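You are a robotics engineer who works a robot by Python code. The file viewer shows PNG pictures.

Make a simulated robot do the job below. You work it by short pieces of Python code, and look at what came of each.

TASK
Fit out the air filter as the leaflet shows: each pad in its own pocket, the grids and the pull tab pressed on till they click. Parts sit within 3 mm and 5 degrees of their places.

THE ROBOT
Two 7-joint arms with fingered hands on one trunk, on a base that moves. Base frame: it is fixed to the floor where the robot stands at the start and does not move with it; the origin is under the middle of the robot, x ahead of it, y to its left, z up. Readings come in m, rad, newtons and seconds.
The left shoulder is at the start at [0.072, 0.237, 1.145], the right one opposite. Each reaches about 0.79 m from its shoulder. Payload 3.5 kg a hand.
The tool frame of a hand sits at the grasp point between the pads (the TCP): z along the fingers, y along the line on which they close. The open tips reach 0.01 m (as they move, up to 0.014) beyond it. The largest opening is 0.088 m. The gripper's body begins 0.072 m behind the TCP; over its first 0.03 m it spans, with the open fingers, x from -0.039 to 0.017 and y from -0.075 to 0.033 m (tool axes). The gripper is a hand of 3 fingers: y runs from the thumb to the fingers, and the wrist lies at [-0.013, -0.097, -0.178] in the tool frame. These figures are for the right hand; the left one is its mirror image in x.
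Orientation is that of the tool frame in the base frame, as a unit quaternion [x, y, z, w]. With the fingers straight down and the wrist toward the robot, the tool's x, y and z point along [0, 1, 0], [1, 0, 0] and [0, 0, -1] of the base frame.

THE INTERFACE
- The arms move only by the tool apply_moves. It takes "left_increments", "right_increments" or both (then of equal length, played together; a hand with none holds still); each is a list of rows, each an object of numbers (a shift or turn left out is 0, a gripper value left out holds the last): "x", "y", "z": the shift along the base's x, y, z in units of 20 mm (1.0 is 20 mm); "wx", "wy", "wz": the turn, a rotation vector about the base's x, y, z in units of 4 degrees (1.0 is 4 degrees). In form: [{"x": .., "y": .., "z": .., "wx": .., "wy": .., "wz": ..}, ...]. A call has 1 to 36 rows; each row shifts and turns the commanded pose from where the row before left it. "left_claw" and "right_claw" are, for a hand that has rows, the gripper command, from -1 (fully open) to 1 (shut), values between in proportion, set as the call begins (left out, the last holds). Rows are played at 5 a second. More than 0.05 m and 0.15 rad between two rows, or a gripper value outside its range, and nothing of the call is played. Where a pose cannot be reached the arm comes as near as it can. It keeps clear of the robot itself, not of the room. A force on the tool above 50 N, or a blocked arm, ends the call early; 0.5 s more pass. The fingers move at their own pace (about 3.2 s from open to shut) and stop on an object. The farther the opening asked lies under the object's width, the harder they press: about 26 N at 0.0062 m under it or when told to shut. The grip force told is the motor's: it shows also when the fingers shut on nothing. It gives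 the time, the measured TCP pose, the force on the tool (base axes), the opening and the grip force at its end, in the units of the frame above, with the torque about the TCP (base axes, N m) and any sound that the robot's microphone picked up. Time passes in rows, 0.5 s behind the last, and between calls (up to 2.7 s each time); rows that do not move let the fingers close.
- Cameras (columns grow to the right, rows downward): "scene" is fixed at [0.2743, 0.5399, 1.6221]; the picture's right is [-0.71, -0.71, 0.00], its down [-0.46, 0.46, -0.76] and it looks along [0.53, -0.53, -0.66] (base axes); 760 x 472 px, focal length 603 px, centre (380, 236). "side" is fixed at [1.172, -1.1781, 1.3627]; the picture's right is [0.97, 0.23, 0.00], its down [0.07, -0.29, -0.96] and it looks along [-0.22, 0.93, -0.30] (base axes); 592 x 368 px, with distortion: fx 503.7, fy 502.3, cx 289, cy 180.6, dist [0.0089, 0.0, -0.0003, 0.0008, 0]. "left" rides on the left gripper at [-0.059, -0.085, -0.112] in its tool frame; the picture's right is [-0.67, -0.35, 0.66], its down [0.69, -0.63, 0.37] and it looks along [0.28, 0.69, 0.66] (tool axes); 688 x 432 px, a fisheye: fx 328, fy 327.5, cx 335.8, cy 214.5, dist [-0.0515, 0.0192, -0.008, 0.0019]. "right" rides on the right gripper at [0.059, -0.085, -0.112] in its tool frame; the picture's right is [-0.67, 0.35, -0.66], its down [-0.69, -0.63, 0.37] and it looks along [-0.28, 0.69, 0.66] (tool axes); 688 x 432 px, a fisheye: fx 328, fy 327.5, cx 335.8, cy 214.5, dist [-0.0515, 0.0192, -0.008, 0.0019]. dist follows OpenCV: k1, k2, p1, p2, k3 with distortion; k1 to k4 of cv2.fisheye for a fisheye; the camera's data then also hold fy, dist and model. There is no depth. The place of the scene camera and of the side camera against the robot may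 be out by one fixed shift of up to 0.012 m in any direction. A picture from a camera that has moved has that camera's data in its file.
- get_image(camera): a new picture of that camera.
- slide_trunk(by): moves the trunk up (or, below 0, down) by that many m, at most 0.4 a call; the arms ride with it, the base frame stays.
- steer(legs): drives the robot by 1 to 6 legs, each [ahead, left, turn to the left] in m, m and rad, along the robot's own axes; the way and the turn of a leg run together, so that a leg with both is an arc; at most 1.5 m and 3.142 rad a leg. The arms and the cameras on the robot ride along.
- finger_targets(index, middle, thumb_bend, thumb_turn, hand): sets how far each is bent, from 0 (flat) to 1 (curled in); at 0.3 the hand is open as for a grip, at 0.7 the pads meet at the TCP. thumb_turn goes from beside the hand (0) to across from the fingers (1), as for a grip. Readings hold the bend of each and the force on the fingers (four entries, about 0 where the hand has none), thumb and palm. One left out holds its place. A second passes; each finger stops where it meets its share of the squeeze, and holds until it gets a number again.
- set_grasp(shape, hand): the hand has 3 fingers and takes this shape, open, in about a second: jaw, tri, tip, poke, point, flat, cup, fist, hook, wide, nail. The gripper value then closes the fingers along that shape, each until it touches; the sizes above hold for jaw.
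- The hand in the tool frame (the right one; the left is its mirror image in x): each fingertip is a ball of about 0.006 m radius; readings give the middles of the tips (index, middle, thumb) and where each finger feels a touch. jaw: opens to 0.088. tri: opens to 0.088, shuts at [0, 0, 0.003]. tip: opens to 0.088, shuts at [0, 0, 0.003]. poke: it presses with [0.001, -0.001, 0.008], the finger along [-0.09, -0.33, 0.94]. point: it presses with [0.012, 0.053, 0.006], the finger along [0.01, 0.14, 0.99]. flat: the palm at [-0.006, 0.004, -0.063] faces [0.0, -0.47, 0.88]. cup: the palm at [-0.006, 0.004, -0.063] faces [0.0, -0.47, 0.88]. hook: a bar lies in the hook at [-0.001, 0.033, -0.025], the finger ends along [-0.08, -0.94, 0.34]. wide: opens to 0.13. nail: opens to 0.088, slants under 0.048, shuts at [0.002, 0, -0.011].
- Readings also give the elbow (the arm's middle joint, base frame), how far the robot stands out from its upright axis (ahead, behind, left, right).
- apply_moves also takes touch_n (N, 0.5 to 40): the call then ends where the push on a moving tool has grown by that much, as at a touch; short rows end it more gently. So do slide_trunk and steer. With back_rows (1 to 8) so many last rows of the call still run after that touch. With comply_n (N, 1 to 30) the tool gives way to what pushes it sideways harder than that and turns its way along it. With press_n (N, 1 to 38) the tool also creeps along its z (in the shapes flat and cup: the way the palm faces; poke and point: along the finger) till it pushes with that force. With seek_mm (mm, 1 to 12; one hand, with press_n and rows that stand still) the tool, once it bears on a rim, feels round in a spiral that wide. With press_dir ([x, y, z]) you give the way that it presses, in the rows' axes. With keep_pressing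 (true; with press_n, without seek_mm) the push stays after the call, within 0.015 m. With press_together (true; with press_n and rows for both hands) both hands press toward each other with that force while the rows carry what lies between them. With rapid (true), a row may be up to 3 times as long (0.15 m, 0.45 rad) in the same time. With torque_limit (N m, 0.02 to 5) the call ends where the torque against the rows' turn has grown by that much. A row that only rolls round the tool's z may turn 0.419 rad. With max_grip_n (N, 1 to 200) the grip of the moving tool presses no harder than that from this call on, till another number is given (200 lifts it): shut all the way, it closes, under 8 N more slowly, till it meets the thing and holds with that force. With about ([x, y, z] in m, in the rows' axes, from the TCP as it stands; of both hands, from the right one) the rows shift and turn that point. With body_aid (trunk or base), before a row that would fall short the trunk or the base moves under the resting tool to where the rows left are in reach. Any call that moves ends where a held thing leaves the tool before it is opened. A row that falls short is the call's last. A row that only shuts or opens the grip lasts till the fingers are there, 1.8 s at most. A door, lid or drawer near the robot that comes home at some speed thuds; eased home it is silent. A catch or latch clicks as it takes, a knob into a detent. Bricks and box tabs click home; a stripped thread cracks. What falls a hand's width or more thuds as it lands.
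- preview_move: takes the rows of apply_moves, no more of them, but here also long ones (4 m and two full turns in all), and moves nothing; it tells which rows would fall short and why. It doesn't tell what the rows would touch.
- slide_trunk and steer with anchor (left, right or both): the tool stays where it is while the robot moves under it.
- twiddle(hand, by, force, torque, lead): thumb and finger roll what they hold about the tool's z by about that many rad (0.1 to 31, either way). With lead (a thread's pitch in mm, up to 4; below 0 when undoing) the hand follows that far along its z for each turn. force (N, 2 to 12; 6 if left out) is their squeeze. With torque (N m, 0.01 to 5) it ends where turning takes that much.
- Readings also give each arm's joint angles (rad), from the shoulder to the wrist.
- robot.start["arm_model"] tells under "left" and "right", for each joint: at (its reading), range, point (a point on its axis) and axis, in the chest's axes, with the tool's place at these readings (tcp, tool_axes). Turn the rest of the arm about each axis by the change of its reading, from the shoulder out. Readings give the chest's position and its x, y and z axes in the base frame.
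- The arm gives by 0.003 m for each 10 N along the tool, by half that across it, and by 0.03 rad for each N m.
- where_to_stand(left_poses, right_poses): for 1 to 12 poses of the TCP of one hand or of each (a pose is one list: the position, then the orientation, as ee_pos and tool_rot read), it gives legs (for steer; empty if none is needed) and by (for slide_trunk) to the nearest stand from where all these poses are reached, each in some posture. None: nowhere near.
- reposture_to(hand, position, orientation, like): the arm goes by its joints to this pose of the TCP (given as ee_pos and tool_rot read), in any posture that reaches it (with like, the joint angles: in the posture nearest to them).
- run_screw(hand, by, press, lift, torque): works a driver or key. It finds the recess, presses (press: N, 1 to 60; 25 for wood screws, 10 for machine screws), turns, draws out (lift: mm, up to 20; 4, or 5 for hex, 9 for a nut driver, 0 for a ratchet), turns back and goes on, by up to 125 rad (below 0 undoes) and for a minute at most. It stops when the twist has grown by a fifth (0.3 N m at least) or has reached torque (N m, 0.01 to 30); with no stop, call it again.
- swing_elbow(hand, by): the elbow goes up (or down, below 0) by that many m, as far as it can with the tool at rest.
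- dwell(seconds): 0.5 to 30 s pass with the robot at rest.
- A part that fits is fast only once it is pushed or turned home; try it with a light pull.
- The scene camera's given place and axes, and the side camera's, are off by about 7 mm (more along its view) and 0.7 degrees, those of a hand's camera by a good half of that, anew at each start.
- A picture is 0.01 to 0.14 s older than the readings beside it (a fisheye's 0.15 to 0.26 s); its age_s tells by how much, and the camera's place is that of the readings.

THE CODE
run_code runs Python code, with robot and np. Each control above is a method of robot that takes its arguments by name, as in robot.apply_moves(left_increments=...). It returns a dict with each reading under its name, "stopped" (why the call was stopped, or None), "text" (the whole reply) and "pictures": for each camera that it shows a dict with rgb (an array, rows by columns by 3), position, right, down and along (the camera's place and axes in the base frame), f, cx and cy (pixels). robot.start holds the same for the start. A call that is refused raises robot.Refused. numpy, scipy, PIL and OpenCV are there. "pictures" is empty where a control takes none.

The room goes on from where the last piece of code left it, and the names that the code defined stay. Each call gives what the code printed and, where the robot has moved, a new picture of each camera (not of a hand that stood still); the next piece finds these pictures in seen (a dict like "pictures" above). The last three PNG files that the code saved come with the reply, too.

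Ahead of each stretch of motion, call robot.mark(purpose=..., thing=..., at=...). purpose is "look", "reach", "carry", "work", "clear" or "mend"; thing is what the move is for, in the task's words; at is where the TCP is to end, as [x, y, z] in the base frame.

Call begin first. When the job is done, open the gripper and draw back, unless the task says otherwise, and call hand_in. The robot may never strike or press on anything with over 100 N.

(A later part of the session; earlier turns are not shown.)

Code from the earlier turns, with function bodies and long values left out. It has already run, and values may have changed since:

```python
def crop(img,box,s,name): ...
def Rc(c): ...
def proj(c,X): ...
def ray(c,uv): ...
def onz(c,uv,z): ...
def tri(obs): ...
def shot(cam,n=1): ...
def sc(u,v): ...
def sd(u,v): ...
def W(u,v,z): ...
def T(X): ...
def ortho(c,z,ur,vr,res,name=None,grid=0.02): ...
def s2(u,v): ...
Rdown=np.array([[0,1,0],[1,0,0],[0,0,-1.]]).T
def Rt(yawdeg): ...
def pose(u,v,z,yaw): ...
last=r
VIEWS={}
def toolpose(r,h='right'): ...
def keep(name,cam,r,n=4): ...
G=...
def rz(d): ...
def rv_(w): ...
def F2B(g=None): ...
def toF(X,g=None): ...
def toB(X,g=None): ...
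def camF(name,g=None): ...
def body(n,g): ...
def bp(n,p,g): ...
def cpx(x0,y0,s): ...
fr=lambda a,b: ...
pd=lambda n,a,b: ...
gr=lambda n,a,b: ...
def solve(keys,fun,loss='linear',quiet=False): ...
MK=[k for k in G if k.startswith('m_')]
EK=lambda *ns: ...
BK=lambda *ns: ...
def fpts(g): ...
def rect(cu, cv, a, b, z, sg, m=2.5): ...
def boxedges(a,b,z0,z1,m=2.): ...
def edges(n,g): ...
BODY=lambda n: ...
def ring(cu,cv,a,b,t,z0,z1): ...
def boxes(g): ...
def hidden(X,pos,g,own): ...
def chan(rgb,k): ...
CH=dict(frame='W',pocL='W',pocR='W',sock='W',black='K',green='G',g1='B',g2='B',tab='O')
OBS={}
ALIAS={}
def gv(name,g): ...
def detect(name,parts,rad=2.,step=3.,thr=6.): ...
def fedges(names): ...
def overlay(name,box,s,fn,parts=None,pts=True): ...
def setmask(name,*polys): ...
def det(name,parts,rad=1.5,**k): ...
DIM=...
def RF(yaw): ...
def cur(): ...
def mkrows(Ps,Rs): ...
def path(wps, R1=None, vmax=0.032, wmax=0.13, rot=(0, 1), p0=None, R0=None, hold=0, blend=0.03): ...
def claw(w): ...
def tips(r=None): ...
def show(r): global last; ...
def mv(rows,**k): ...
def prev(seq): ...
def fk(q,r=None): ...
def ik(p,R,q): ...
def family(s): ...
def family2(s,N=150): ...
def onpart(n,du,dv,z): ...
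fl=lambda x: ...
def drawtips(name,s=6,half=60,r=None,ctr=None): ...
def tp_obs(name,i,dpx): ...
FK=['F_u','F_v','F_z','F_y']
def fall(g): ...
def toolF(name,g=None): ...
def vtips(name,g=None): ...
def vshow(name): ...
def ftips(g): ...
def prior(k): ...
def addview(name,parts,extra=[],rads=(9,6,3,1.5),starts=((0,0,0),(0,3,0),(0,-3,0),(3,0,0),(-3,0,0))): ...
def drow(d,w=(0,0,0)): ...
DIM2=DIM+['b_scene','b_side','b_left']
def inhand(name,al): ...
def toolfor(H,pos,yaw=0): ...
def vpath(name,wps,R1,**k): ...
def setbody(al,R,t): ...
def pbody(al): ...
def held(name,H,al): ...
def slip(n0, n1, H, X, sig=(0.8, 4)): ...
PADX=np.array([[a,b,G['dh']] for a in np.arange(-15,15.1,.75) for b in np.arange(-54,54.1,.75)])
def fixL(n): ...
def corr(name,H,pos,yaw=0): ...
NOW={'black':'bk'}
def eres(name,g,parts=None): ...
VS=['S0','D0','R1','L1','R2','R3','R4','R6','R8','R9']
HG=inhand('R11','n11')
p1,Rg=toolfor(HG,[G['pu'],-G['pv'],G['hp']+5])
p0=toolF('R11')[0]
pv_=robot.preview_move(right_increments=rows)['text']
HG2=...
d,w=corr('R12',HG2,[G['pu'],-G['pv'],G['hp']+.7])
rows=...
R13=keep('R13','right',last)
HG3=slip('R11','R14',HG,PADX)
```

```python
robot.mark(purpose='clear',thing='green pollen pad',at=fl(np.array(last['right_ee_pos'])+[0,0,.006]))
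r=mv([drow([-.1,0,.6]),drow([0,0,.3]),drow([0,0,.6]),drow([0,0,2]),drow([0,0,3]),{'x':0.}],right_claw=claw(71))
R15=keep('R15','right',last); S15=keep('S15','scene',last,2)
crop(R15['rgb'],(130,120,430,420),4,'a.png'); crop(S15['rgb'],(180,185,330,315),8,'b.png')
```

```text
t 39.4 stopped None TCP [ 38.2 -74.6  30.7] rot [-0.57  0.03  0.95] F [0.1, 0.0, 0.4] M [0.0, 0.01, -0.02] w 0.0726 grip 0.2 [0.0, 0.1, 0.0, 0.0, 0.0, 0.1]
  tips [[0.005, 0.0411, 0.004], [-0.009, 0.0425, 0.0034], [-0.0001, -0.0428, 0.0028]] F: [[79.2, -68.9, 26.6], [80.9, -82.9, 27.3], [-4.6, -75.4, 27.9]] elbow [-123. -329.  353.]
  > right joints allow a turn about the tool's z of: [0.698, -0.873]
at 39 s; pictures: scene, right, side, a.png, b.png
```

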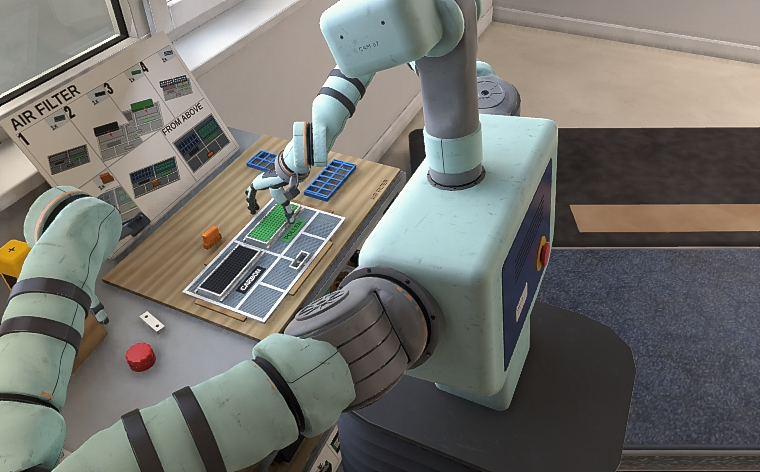

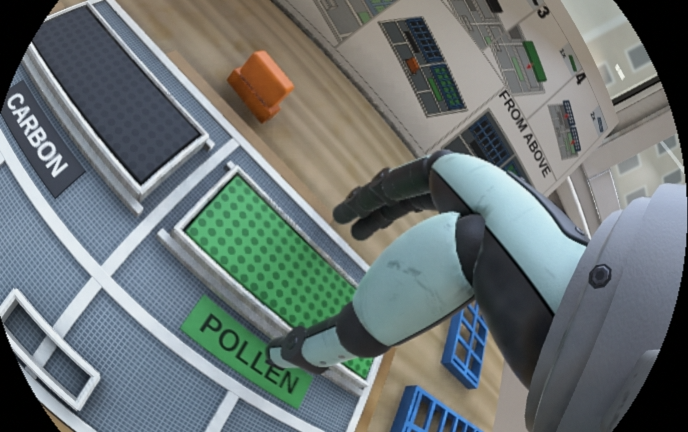

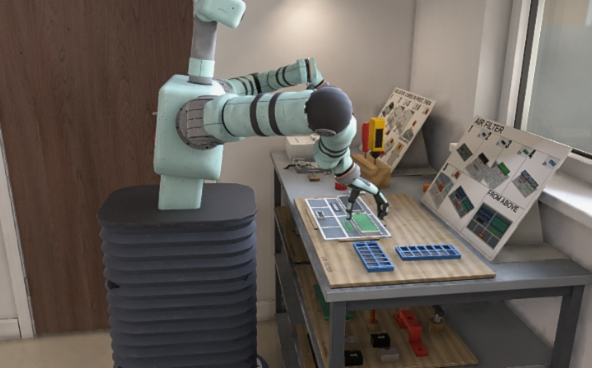

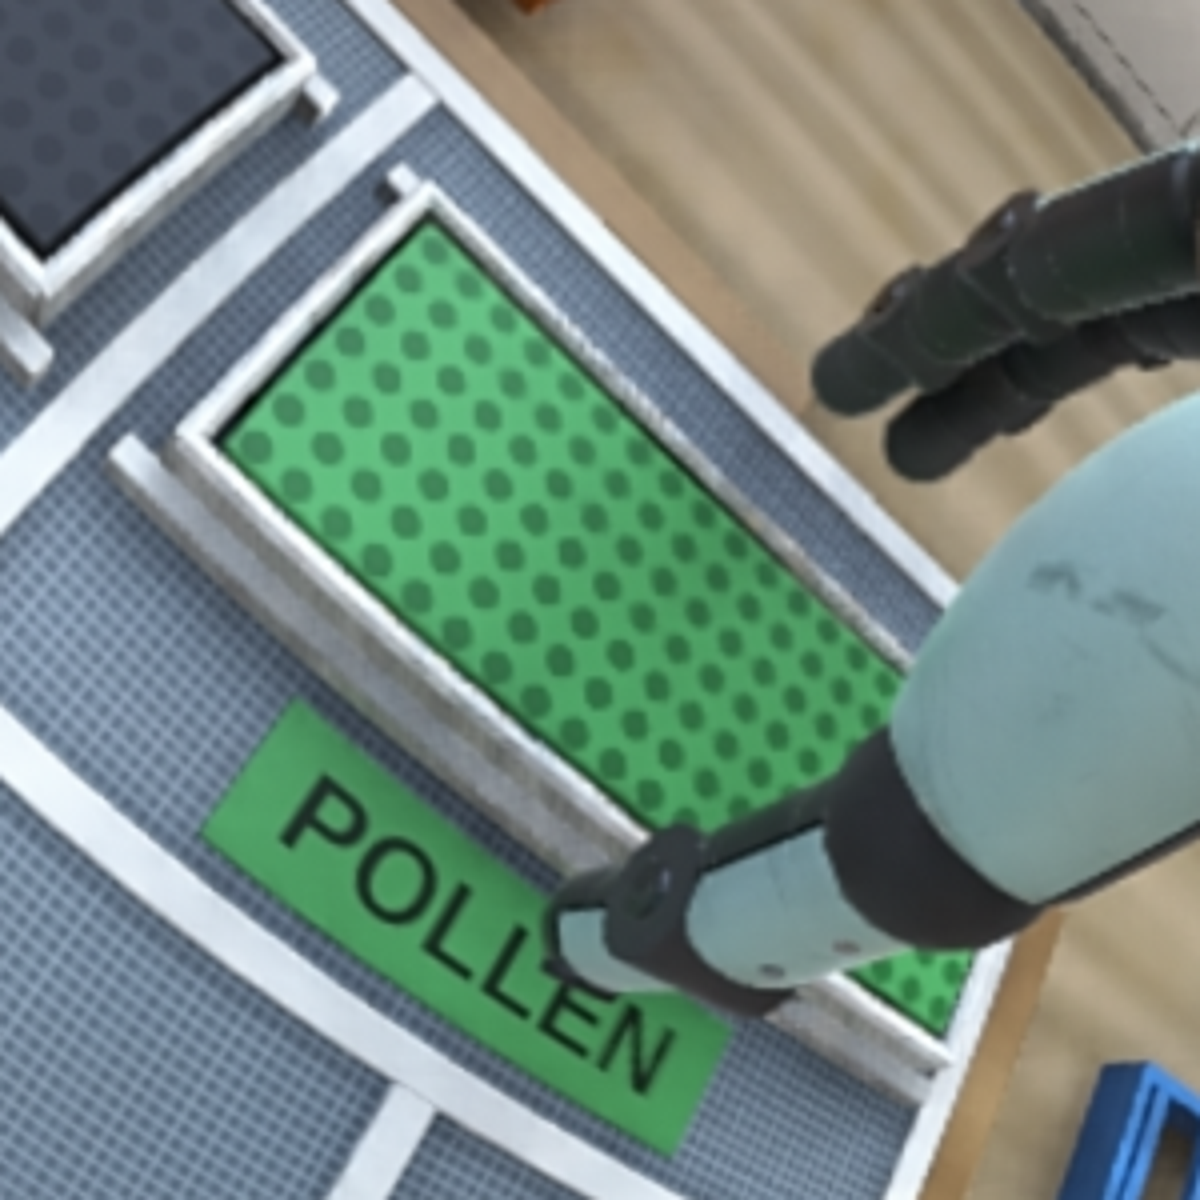

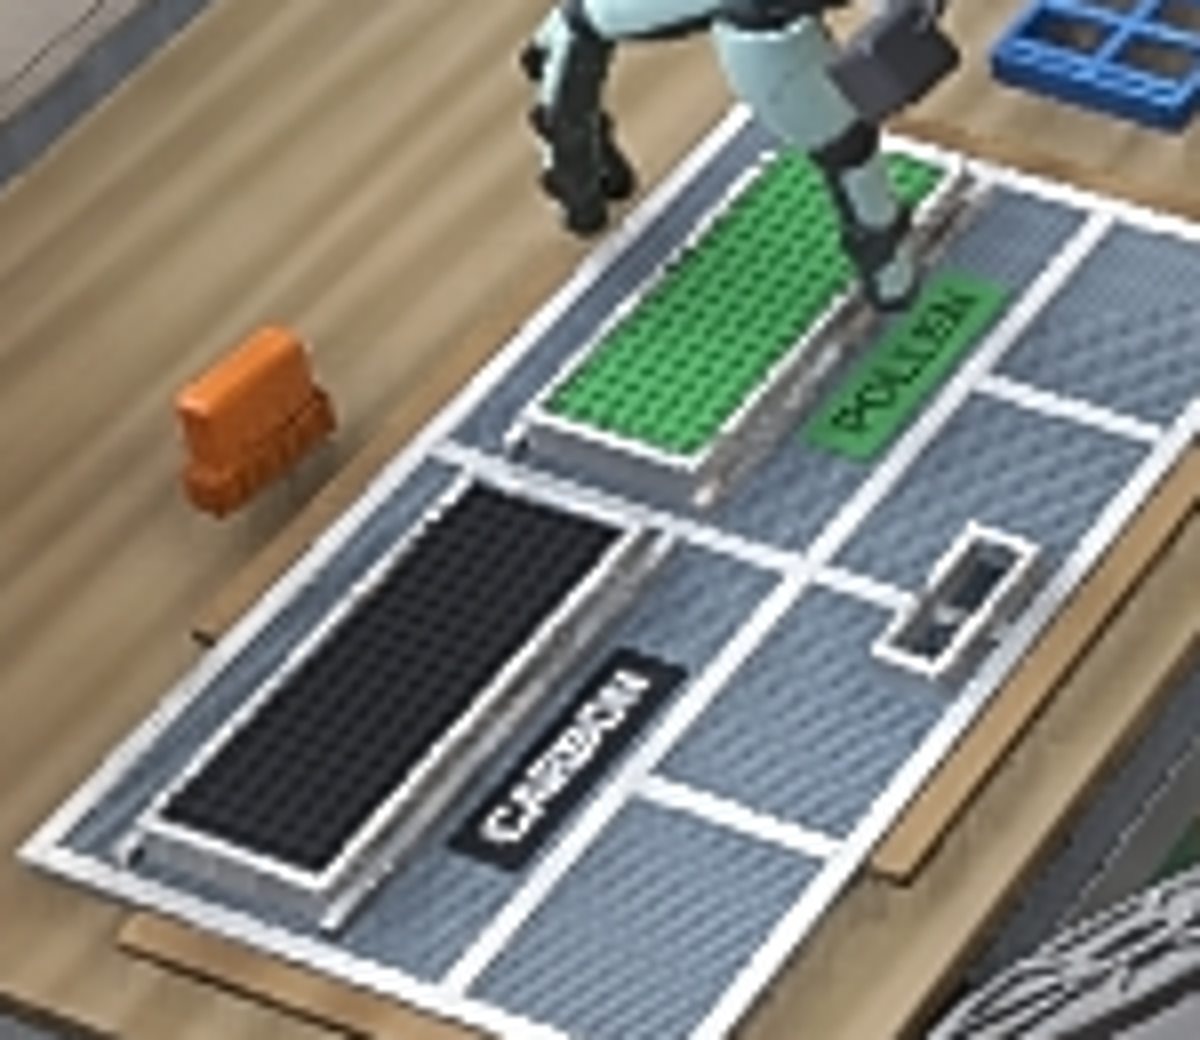

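```python
G.update(gn_u=G['pu'],gn_v=-G['pv'],gn_y=0.,gn_z=0.); NOW['green']='gn'; ALIAS['R15']=dict(NOW)
setmask('R15',[(258,348),(290,320),(338,308),(352,285),(347,240),(326,218),(338,190),(385,160),(440,145),(688,145),(688,432),(520,432),(490,330),(470,305),(385,362),(320,380),(265,372)])
addview('R15',['frame','pocL','pocR','sock','tab','g1','g2']); VS+=['R12','R15']; HV=[n for n in VS if n[0] in 'RL']
s=solve(DIM2+['w_S0','w_D0','w_R1','w_L1']+BK('black','green','g1','g2','tab')+FK+MK+EK(*HV),fall,quiet=True)
print({k:round(G[k],2) for k in DIM+FK+MK[:6]+BK('g1','g2','tab')}); vshow('R15'); vshow('R4')
tg=onpart('g1',1.,1,24); p0=toolF('R15')[0]
rows=vpath('R15',[[p0[0]-2,p0[1]-12,50],[tg[0],tg[1]+4,48],tg],rz(G['g1_y']+.4)@Rdown,vmax=.028,blend=.025,hold=2); print(len(rows))
pv_=robot.preview_move(right_increments=rows)['text']; print(pv_)
if 'short' not in pv_:
    robot.mark(purpose='reach',thing='first grid',at=fl(toB(tg-[0,0,14])))
    r=mv(rows); print(r['right_joint angles'],r['chest position'])
    R16=keep('R16','right',last); VIEWS['R16']['mask']=VIEWS['R15']['mask']; ALIAS['R16']=dict(NOW)
    addview('R16',['frame','pocL','pocR','tab','g1','g2']); vshow('R16'); R_,t_=body('g1',G); print((vtips('R16')-t_)@R_)
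    overlay('R16',(0,0,520,432),2.5,'a.png'); crop(R16['rgb'],(150,140,420,410),4.5,'b.png')
```

```text
R15 inliers 992 of 1033 med 0.15 {'e_R15_0': -0.29, 'e_R15_1': -0.19, 'e_R15_2': 0.71, 'e_R15_3': 0.02, 'e_R15_4': 0.09, 'e_R15_5': 0.02}
{'hf': 5.12, 'Lu': 85.08, 'bw': 5.93, 'ru': -25.07, 'rw': 5.94, 'rv': 75.0, 'pu': 34.99, 'pv': 74.05, 'pa': 25.14, 'pb': 64.12, 'pt': 3.26, 'hp': 14.43, 'su': -66.13, 'sa': 9.88, 'sb': 23.73, 'st': 3.48, 'hs': 11.52, 'da': 20.75, 'db': 59.79, 'dh': 10.0, 'ga': 28.79, 'gb': 67.94, 'gh': 9.29, 'ta': 5.24, 'tb': 16.63, 'th': 30.46, 'fa': 6.15, 'fb': 19.86, 'F_u': 3.51, 'F_v': 2.34, 'F_z': 852.78, 'F_y': 0.28, 'm_right0': 1.26, 'm_right1': -1.66, 'm_right2': 2.09, 'm_right3': 0.77, 'm_right4': 0.44, 'm_right5': -0.13, 'g1_u': 5.04, 'g1_v': -254.09, 'g1_y': -0.45, 'g2_u': 136.63, 'g2_v': -253.07, 'g2_y': 87.57, 'tab_u': 117.93, 'tab_v': 18.09, 'tab_y': -7.18}
R15 vision TCP [ 37.19 -74.2   30.99] rot [-0.47  0.02  0.82] reading [ 37.8 -74.5  30.9]
R4 vision TCP [163.43 -10.22   9.56] rot [-0.03  0.04  5.71] reading [163.7 -10.   10.4]
12
every row is in reach
right fingertips at the last pose, as now bent (base frame): [[1.15, -0.111, 0.872], [1.156, -0.124, 0.872], [1.074, -0.145, 0.873]]
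t 41.9 stopped None TCP [   8.3 -251.9   23.1] rot [ 0.22  0.29 -0.1 ] F [-0.3, 0.0, 0.3] M [-0.01, 0.0, 0.05] w 0.0726 grip 0.0 [0.0, 0.0, 0.0, 0.1, 0.1, 0.1]
  tips [[0.005, 0.0411, 0.004], [-0.009, 0.0425, 0.0034], [-0.0001, -0.0428, 0.0028]] F: [[49.4, -247.0, 18.9], [50.7, -261.0, 19.5], [-34.5, -251.9, 20.5]] elbow [-270. -418.  369.]
  > left_mean force: [0.04, 0.17, 0.17]
  > right_mean force: [-0.34, -0.36, -0.23]
  > right joints allow a turn about the tool's z of: [1.047, -0.349]
[1.583, 1.738, -1.941, 2.257, 0.845, -0.777, 1.597] [0.6019, 0.0523, 1.1418]
R16 inliers 512 of 544 med 0.13 {'e_R16_0': 0.2, 'e_R16_1': 0.15, 'e_R16_2': -0.54, 'e_R16_3': 0.01, 'e_R16_4': 0.13, 'e_R16_5': 0.03}
R16 vision TCP [   6.39 -253.11   23.25] rot [ 0.12  0.34 -0.03] reading [   8.3 -251.9   23.1]
[[ 42.3848   6.3006  19.019 ]
 [ 43.891   -7.69    19.5806]
 [-41.4668   0.5817  20.7118]]
at 42 s; pictures: scene, right, side, a.png, b.png
```

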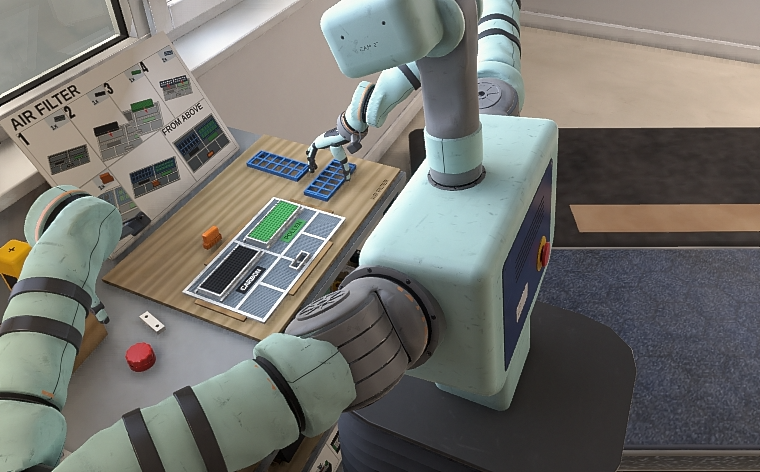

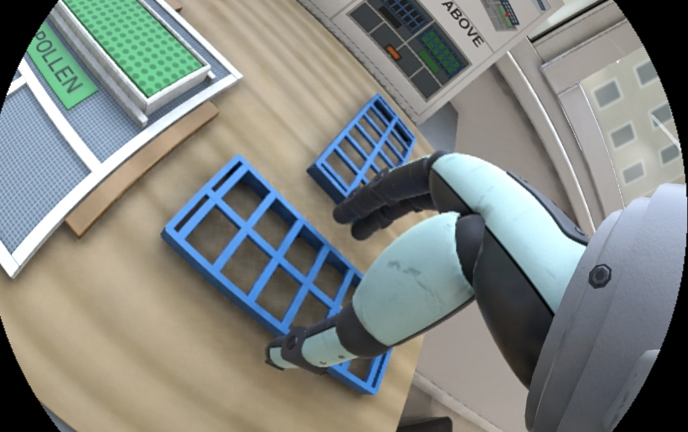

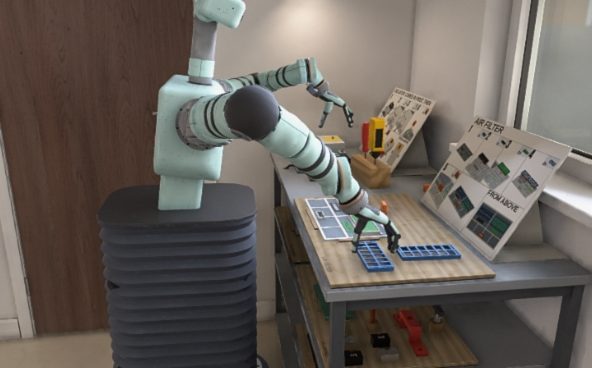

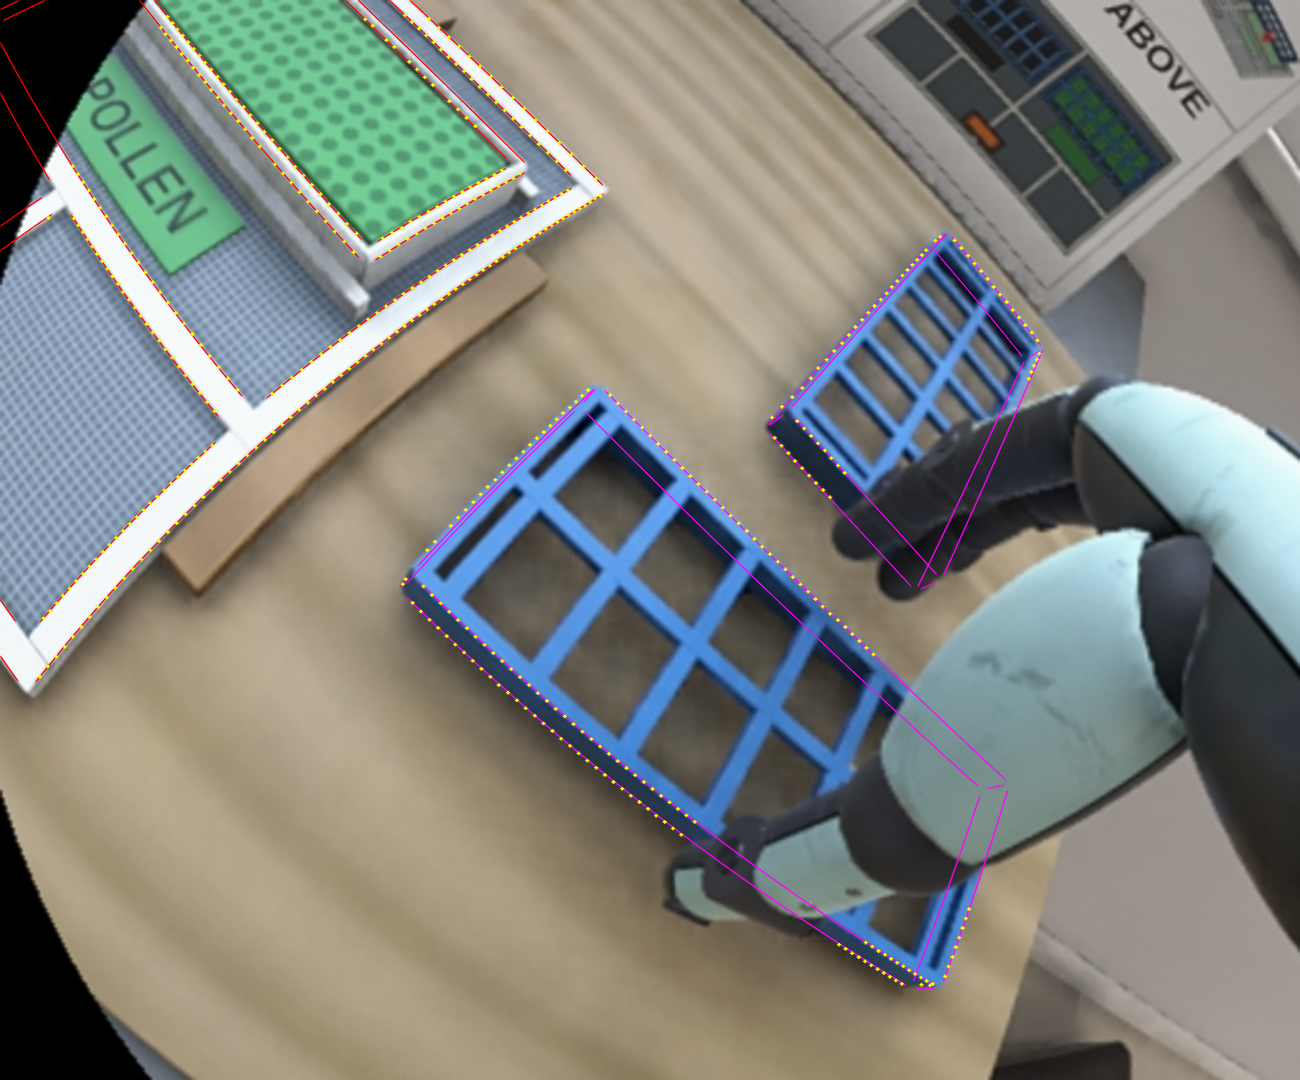

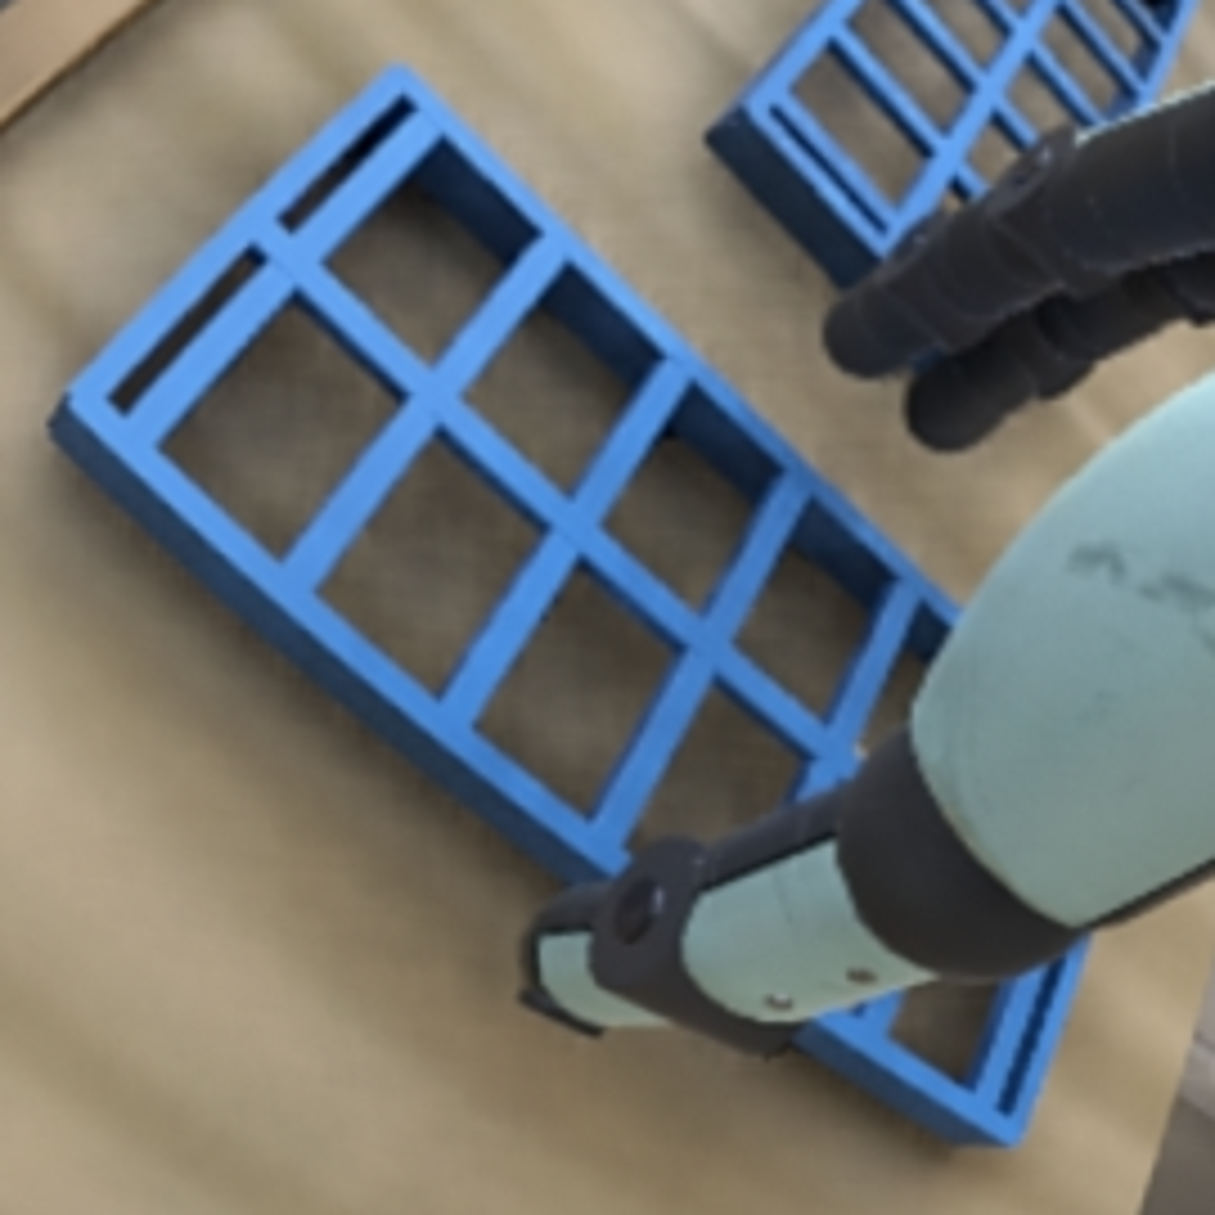

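```python
_edges=edges; G.update(gt=3.1,gw=3.5,gp=20.,gl=3.5)
def edges(n,g):
    E=_edges(n,g)
    if n in('g1','g2'):
        u0,u1=g['gl']/2,g['ga']-g['gt']
        for k in range(-3,3):
            for s in(1,-1): E=E+rect(s*(u0+u1)/2,(k+.5)*g['gp'],(u1-u0)/2,(g['gp']-g['gw'])/2,g['gh'],-1,2.5)
    return E
_chan=chan
def chan(rgb,k): return rgb[...,2].astype(float)*1.2-.4*rgb[...,0] if k=='b' else _chan(rgb,k)
_detect=detect
def det(name,parts,rad=1.5,**k):
    gs=[n for n in parts if n in('g1','g2')]; O2={}
    if gs and name[0]=='R':
        CH.update(g1='b',g2='b'); _detect(name,gs,rad,**k); O2=OBS[name]; CH.update(g1='B',g2='B')
    r=_detect(name,parts,rad,**k); O=OBS[name]
    for n in('pocL','pocR'):
        if n in O: O[n]=O[n][O[n][:,0]!=0]
    for n in gs:
        if n in O: O[n]=O[n][O[n][:,0]<12]
        if n in O2 and n in O: O[n]=np.vstack([O[n],O2[n][O2[n][:,0]>=12]])
    return r
ZG=toolF('R4')[0][2]+.3
d=onpart('g1',.8,1,ZG)-toolF('R16')[0]; print(d)
rows=[drow([d[0]*.6,d[1]*.6,d[2]*.2],[-.06,-.17,0]),drow([d[0]*.4,d[1]*.4,d[2]*.28],[-.06,-.17,0])]+[drow([0,0,d[2]*f]) for f in(.25,.15,.07,.05)]+[{'x':0.}]
r=mv(rows,touch_n=3)
R17=keep('R17','right',last); VIEWS['R17']['mask']=VIEWS['R15']['mask']; ALIAS['R17']=dict(NOW)
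addview('R17',['frame','pocL','pocR','tab','g1','g2']); det('R16',list(OBS['R16']),2.,step=4.)
VS+=['R16','R17']; HV=[n for n in VS if n[0] in 'RL']; DIM2+=['gt','gw','gp','gl']
s=solve(DIM2+['w_S0','w_D0','w_R1','w_L1']+BK('black','green','g1','g2','tab')+FK+MK+EK(*HV),fall,quiet=True)
print({k:round(G[k],2) for k in DIM2+FK+MK[:6]+BK('g1','g2','tab')}); vshow('R4'); vshow('R17'); R_,t_=body('g1',G); print((vtips('R17')-t_)@R_)
overlay('R17',(0,0,520,432),2.5,'a.png')
```

```text
[ -0.5473   0.0139 -13.3988]
t 43.6 stopped None TCP [   6.9 -251.6   10. ] rot [-0.22 -0.29 -0.1 ] F [-0.2, 0.9, 0.2] M [0.01, -0.02, 0.0] w 0.0726 grip 0.1 [0.1, 0.0, 0.1, 0.0, 0.1, 0.0]
  tips [[0.005, 0.0411, 0.004], [-0.009, 0.0425, 0.0034], [-0.0001, -0.0428, 0.0028]] F: [[48.0, -246.7, 6.2], [49.4, -260.7, 6.9], [-35.9, -251.6, 7.0]] elbow [-267. -420.  357.]
  > right joints allow a turn about the tool's z of: [1.047, -0.349]
R17 inliers 695 of 877 med 0.23 {'e_R17_0': -0.13, 'e_R17_1': 0.77, 'e_R17_2': 1.37, 'e_R17_3': 0.01, 'e_R17_4': 0.11, 'e_R17_5': -0.06}
{'hf': 4.94, 'Lu': 85.07, 'bw': 5.92, 'ru': -25.07, 'rw': 5.94, 'rv': 74.98, 'pu': 34.98, 'pv': 74.04, 'pa': 25.15, 'pb': 64.1, 'pt': 3.25, 'hp': 14.28, 'su': -66.13, 'sa': 9.88, 'sb': 23.73, 'st': 3.48, 'hs': 11.31, 'da': 20.75, 'db': 59.78, 'dh': 9.95, 'ga': 28.85, 'gb': 67.74, 'gh': 9.32, 'ta': 5.26, 'tb': 16.62, 'th': 30.33, 'fa': 6.17, 'fb': 19.86, 'b_scene': 0.04, 'b_side': 0.28, 'b_left': 0.05, 'gt': 3.28, 'gw': 4.4, 'gp': 20.08, 'gl': 3.99, 'F_u': 4.09, 'F_v': 2.15, 'F_z': 852.66, 'F_y': 0.45, 'm_right0': 1.46, 'm_right1': -1.34, 'm_right2': 2.51, 'm_right3': 0.65, 'm_right4': 0.5, 'm_right5': -0.04, 'g1_u': 4.74, 'g1_v': -253.3, 'g1_y': -0.53, 'g2_u': 136.16, 'g2_v': -252.55, 'g2_y': 87.65, 'tab_u': 117.88, 'tab_v': 18.09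, 'tab_y': -7.18}
R4 vision TCP [163.06 -10.03   9.64] rot [-0.02  0.03  5.55] reading [163.1 -10.3  10.5]
R17 vision TCP [   4.13 -252.45   10.57] rot [-0.13 -0.27 -0.26] reading [   5.6 -251.4   10.1]
[[ 40.4783   6.0284   6.7541]
 [ 41.9393  -7.9637   7.3922]
 [-43.4023   0.5472   7.5718]]
at 44 s; pictures: scene, right, side, a.png
```

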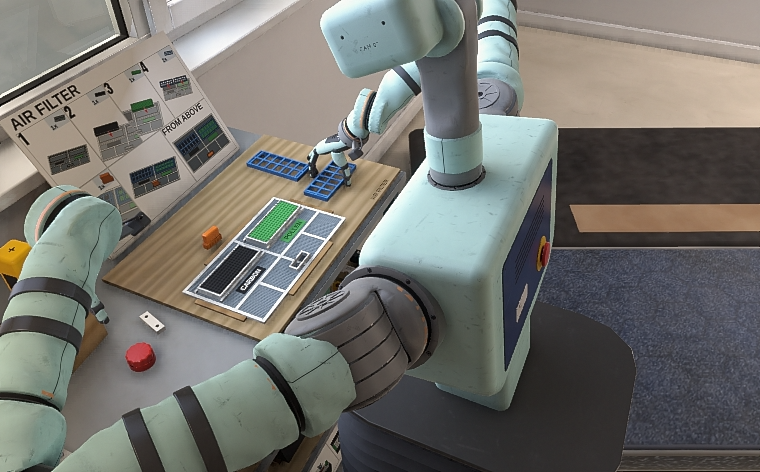

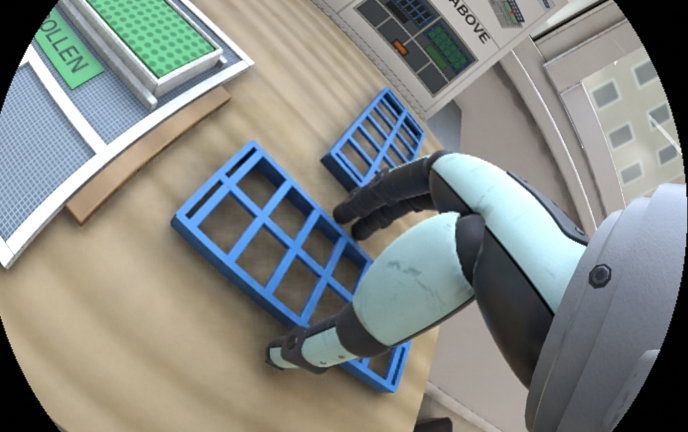

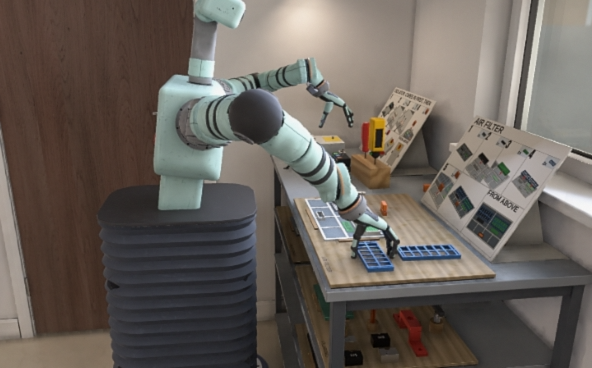

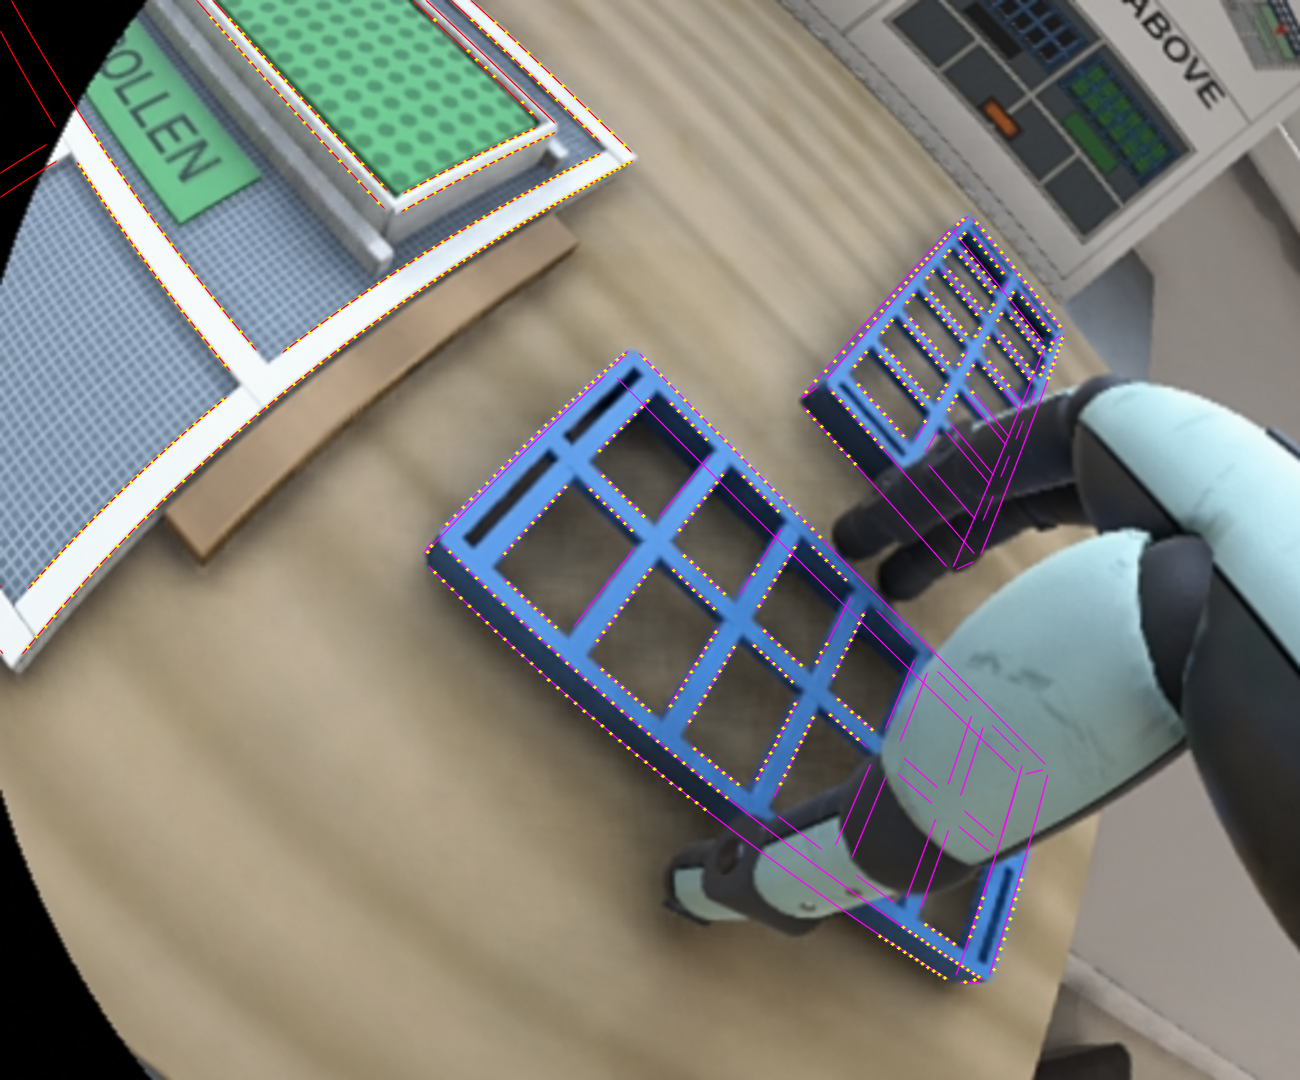

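```python
r=mv([drow([1.5,0,-.5])]+[{'x':0.}]*5,right_claw=1.,max_grip_n=15)
R18=keep('R18','right',last); VIEWS['R18']['mask']=VIEWS['R3']['mask']
for n in('R16','R17'): det(n,list(OBS[n]),1.5,step=4.)
s=solve(DIM2+['w_S0','w_D0','w_R1','w_L1']+BK('black','green','g1','g2','tab')+FK+MK+EK(*HV),fall,quiet=True); print({k:round(G[k],2) for k in ['ga','gb','gh','gt','gw','gp','gl','hp','hf']})
for a in 'uvy': G['a18_'+a]=G['g1_'+a]
ALIAS['R18']=dict(NOW,g1='a18'); addview('R18',['frame','pocL','pocR','tab','g1','g2'],BK('a18')); vshow('R18')
HA=inhand('R18','a18'); print(HA)
def fitheld(name,part,al,H,rads=(4,2.5,1.5)):
    held(name,H,al); O=OBS[name]
    for rad in rads:
        det(name,[part],rad,step=3.); solve([al+'_'+k for k in('u','v','z','y','rx','ry')],lambda g:eres(name,g)/max(.3,rad/5),'r',quiet=rad>1.5)
    print('  med',np.median(np.abs(eres(name,G))).round(2),len(eres(name,G))); O.update(OBS[name]); OBS[name]=O
    return inhand(name,al)
fitheld('R18','g1','a18',HA)
p1,Rg=toolfor(HA,[G['pu'],G['pv'],G['hp']+4]); p0=toolF('R18')[0]; print(p1)
rows=vpath('R18',[[p0[0],p0[1],52],[p1[0],p1[1],50],p1],Rg,rot=(.12,.88),vmax=.03,blend=.024,hold=2); print(len(rows))
pv_=robot.preview_move(right_increments=rows)['text']; print(pv_)
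if 'short' not in pv_ and .047<last['right_grip_width']<.057 and last['right_finger forces'][4]>8:
    robot.mark(purpose='carry',thing='first grid onto the CARBON pocket',at=fl(toB(p1-[0,0,10])))
    r=mv(rows)
    R19=keep('R19','right',last); VIEWS['R19']['mask']=VIEWS['R3']['mask']; ALIAS['R19']=dict(NOW,g1='a19'); held('R19',HA,'a19')
    addview('R19',['frame','pocR','sock']); vshow('R19'); held('R19',HA,'a19'); pbody('a19'); HA2=fitheld('R19','g1','a19',HA)
    overlay('R19',(0,30,540,432),2.5,'a.png',['frame','pocL','pocR','g1'])
```

```text
t 45.3 stopped None TCP [   6.5 -252.9    8.6] rot [-0.22 -0.29 -0.28] F [-0.4, 0.7, -0.5] M [-0.01, 0.02, -0.02] w 0.0525 grip 15.0 [8.5, 4.9, 0.0, 0.0, 13.4, 0.0]
  tips [[0.0052, 0.0319, 0.0032], [-0.0099, 0.0317, 0.0028], [0.0, -0.0331, 0.0034]] F: [[38.5, -247.8, 5.6], [38.2, -262.9, 6.0], [-26.6, -252.7, 5.1]] elbow [-266. -417.  360.]
  > left_mean force: [0.01, -0.08, -0.12]
  > right_mean force: [0.2, -0.03, -0.18]
  > right_touch: [[0.0052, 0.0276, 0.0023], [-0.0101, 0.0287, 0.0026], [-0.0002, -0.0289, 0.0025]]
  > right joints allow a turn about the tool's z of: [1.047, -0.349]
{'ga': 28.85, 'gb': 67.75, 'gh': 9.32, 'gt': 3.28, 'gw': 4.32, 'gp': 20.06, 'gl': 3.98, 'hp': 14.27, 'hf': 4.94}
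R18 inliers 857 of 899 med 0.11 {'e_R18_0': 1.17, 'e_R18_1': 0.71, 'e_R18_2': 0.31, 'e_R18_3': -0.01, 'e_R18_4': 0.02, 'e_R18_5': -0.03, 'a18_u': 5.61, 'a18_v': -253.37, 'a18_y': -0.5}
R18 vision TCP [   5.64 -252.66   10.06] rot [-0.16 -0.37 -0.31] reading [   6.5 -252.9    8.6]
(array([[-0.0033,  1.    , -0.0027],
       [ 1.    ,  0.0033,  0.0064],
       [ 0.0064, -0.0027, -1.    ]]), array([-0.6789, -0.0915, 10.0638]))
a18_u=5.63±0.09, a18_v=-253.39±0.05, a18_z=0.14±0.11, a18_y=-0.57±0.08, a18_rx=-0.20±0.15, a18_ry=-0.30±0.16
  med 0.1 485
[35.0001 74.7457 28.3355]
17
every row is in reach
right fingertips at the last pose, as now bent (base frame): [[1.052, 0.203, 0.878], [1.057, 0.189, 0.878], [0.993, 0.175, 0.877]]
t 49.4 stopped None TCP [38.  75.5 29.6] rot [ 0.1  -0.35  0.55] F [0.6, -0.1, -1.1] M [0.0, -0.01, 0.0] w 0.0514 grip 15.2 [8.7, 5.5, 0.0, 0.0, 14.2, 0.0]
  tips [[0.0047, 0.0316, 0.004], [-0.0099, 0.0317, 0.0028], [0.0, -0.0331, 0.0034]] F: [[69.6, 80.6, 25.8], [69.8, 66.0, 27.0], [4.9, 75.2, 26.0]] elbow [ -59. -198.  341.]
  > left_mean force: [0.1, -0.05, -0.03]
  > right_mean force: [0.03, -0.17, -0.03]
  > right_touch: [[0.0048, 0.0286, 0.0045], [-0.0095, 0.028, 0.0026], [-0.0001, -0.0289, 0.0023]]
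  > right joints allow a turn about the tool's z of: [0.524, -1.047]
R19 inliers 365 of 388 med 0.12 {'e_R19_0': 0.46, 'e_R19_1': 0.58, 'e_R19_2': 0.47, 'e_R19_3': 0.04, 'e_R19_4': 0.03, 'e_R19_5': 0.02}
R19 vision TCP [36.18 75.96 28.87] rot [ 0.21 -0.25  0.51] reading [38.  75.5 29.6]
a19 {'u': 36.14, 'v': 75.31, 'z': 18.8, 'y': 0.32, 'rx': 0.37, 'ry': 0.12}
a19_u=36.27±0.09, a19_v=75.32±0.05, a19_z=19.05±0.11, a19_y=0.30±0.08, a19_rx=0.18±0.14, a19_ry=-0.01±0.15
  med 0.08 483
at 49 s; pictures: scene, right, side, a.png
```

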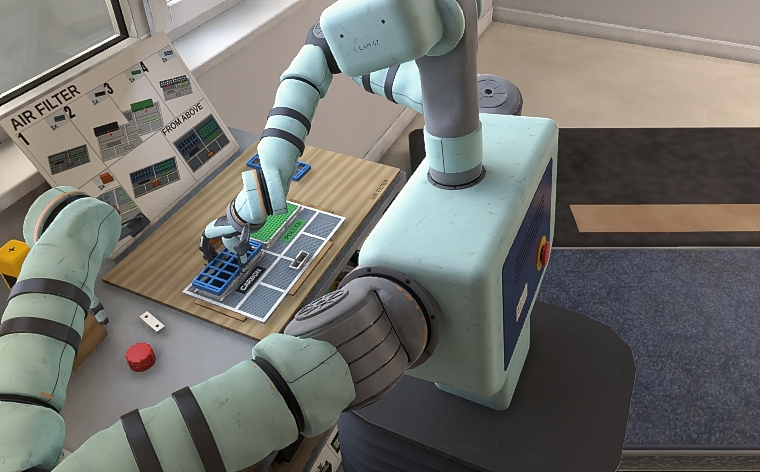

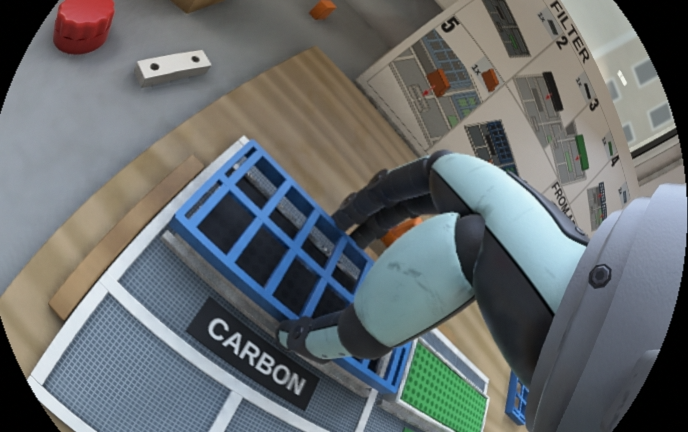

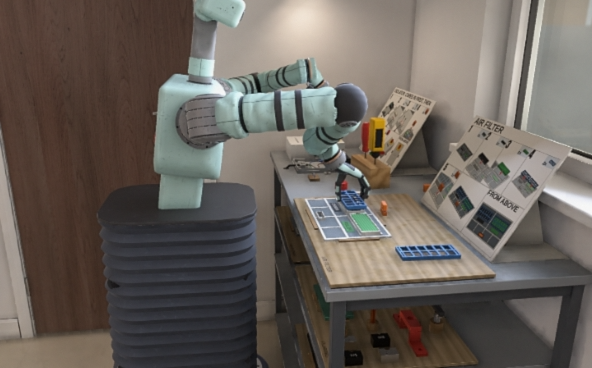

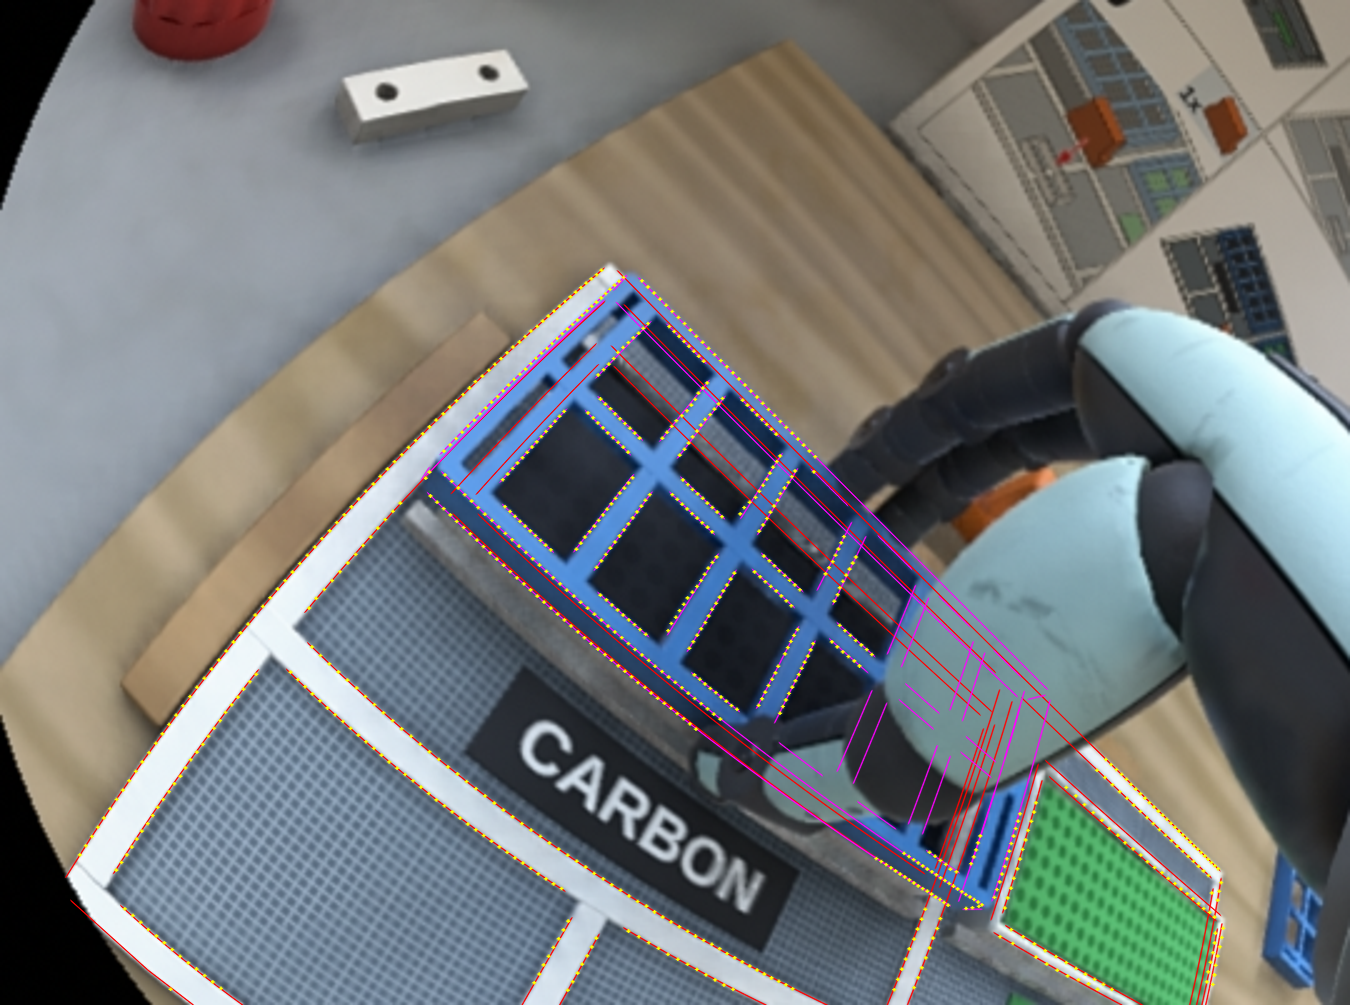

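```python
def look(name,part,al,H,mask,parts,fit=True):
    keep(name,'right',last,3); VIEWS[name]['mask']=VIEWS[mask]['mask']; ALIAS[name]=dict(NOW,**{part:al}); held(name,H,al)
    addview(name,parts,starts=((0,0,0),(0,2,0),(0,-2,0))); vshow(name); held(name,H,al); pbody(al)
    return fitheld(name,part,al,H) if fit else H
d,w=corr('R19',HA2,[G['pu'],G['pv'],G['hp']+1.3]); print(d,w); d[:2]*=.6; w*=.6
rows=[drow([d[0]*.7,d[1]*.7,d[2]*.4],w*.7),drow([d[0]*.3,d[1]*.3,d[2]*.4],w*.3),drow([0,0,d[2]*.2]),{'x':0.}]
r=mv(rows,touch_n=2.5)
HA2=look('R20','g1','a20',HA,'R3',['frame','pocR','sock'])
```

```text
[-1.2907 -1.2482 -3.4805] [-0.181   0.0051 -0.3042]
t 50.5 stopped None TCP [35.  75.4 25.5] rot [ 0.19 -0.28  0.14] F [-0.1, 0.0, -0.2] M [0.0, 0.0, -0.01] w 0.0519 grip 15.6 [8.8, 5.0, 0.0, 0.0, 13.8, 0.0]
  tips [[0.0047, 0.0316, 0.004], [-0.0091, 0.0324, 0.003], [0.0006, -0.0332, 0.0031]] F: [[66.6, 80.2, 21.7], [67.4, 66.4, 22.7], [1.8, 76.0, 22.3]] elbow [ -57. -196.  338.]
  > right_touch: [[0.0052, 0.0281, 0.0046], [-0.0086, 0.0276, 0.0027], [0.0013, -0.0295, 0.0029]]
  > right joints allow a turn about the tool's z of: [0.524, -1.047]
R20 inliers 369 of 391 med 0.14 {'e_R20_0': 0.96, 'e_R20_1': 1.64, 'e_R20_2': 0.08, 'e_R20_3': -0.0, 'e_R20_4': 0.0, 'e_R20_5': -0.01}
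R20 vision TCP [35.13 74.97 25.31] rot [ 0.13 -0.15  0.03] reading [35.  75.4 25.5]
a20 {'u': 35.07, 'v': 74.32, 'z': 15.25, 'y': -0.16, 'rx': 0.28, 'ry': 0.22}
a20_u=35.07±0.09, a20_v=74.45±0.05, a20_z=15.46±0.11, a20_y=-0.21±0.08, a20_rx=0.22±0.15, a20_ry=0.09±0.16
  med 0.1 485
at 50 s; pictures: scene, right, side
```

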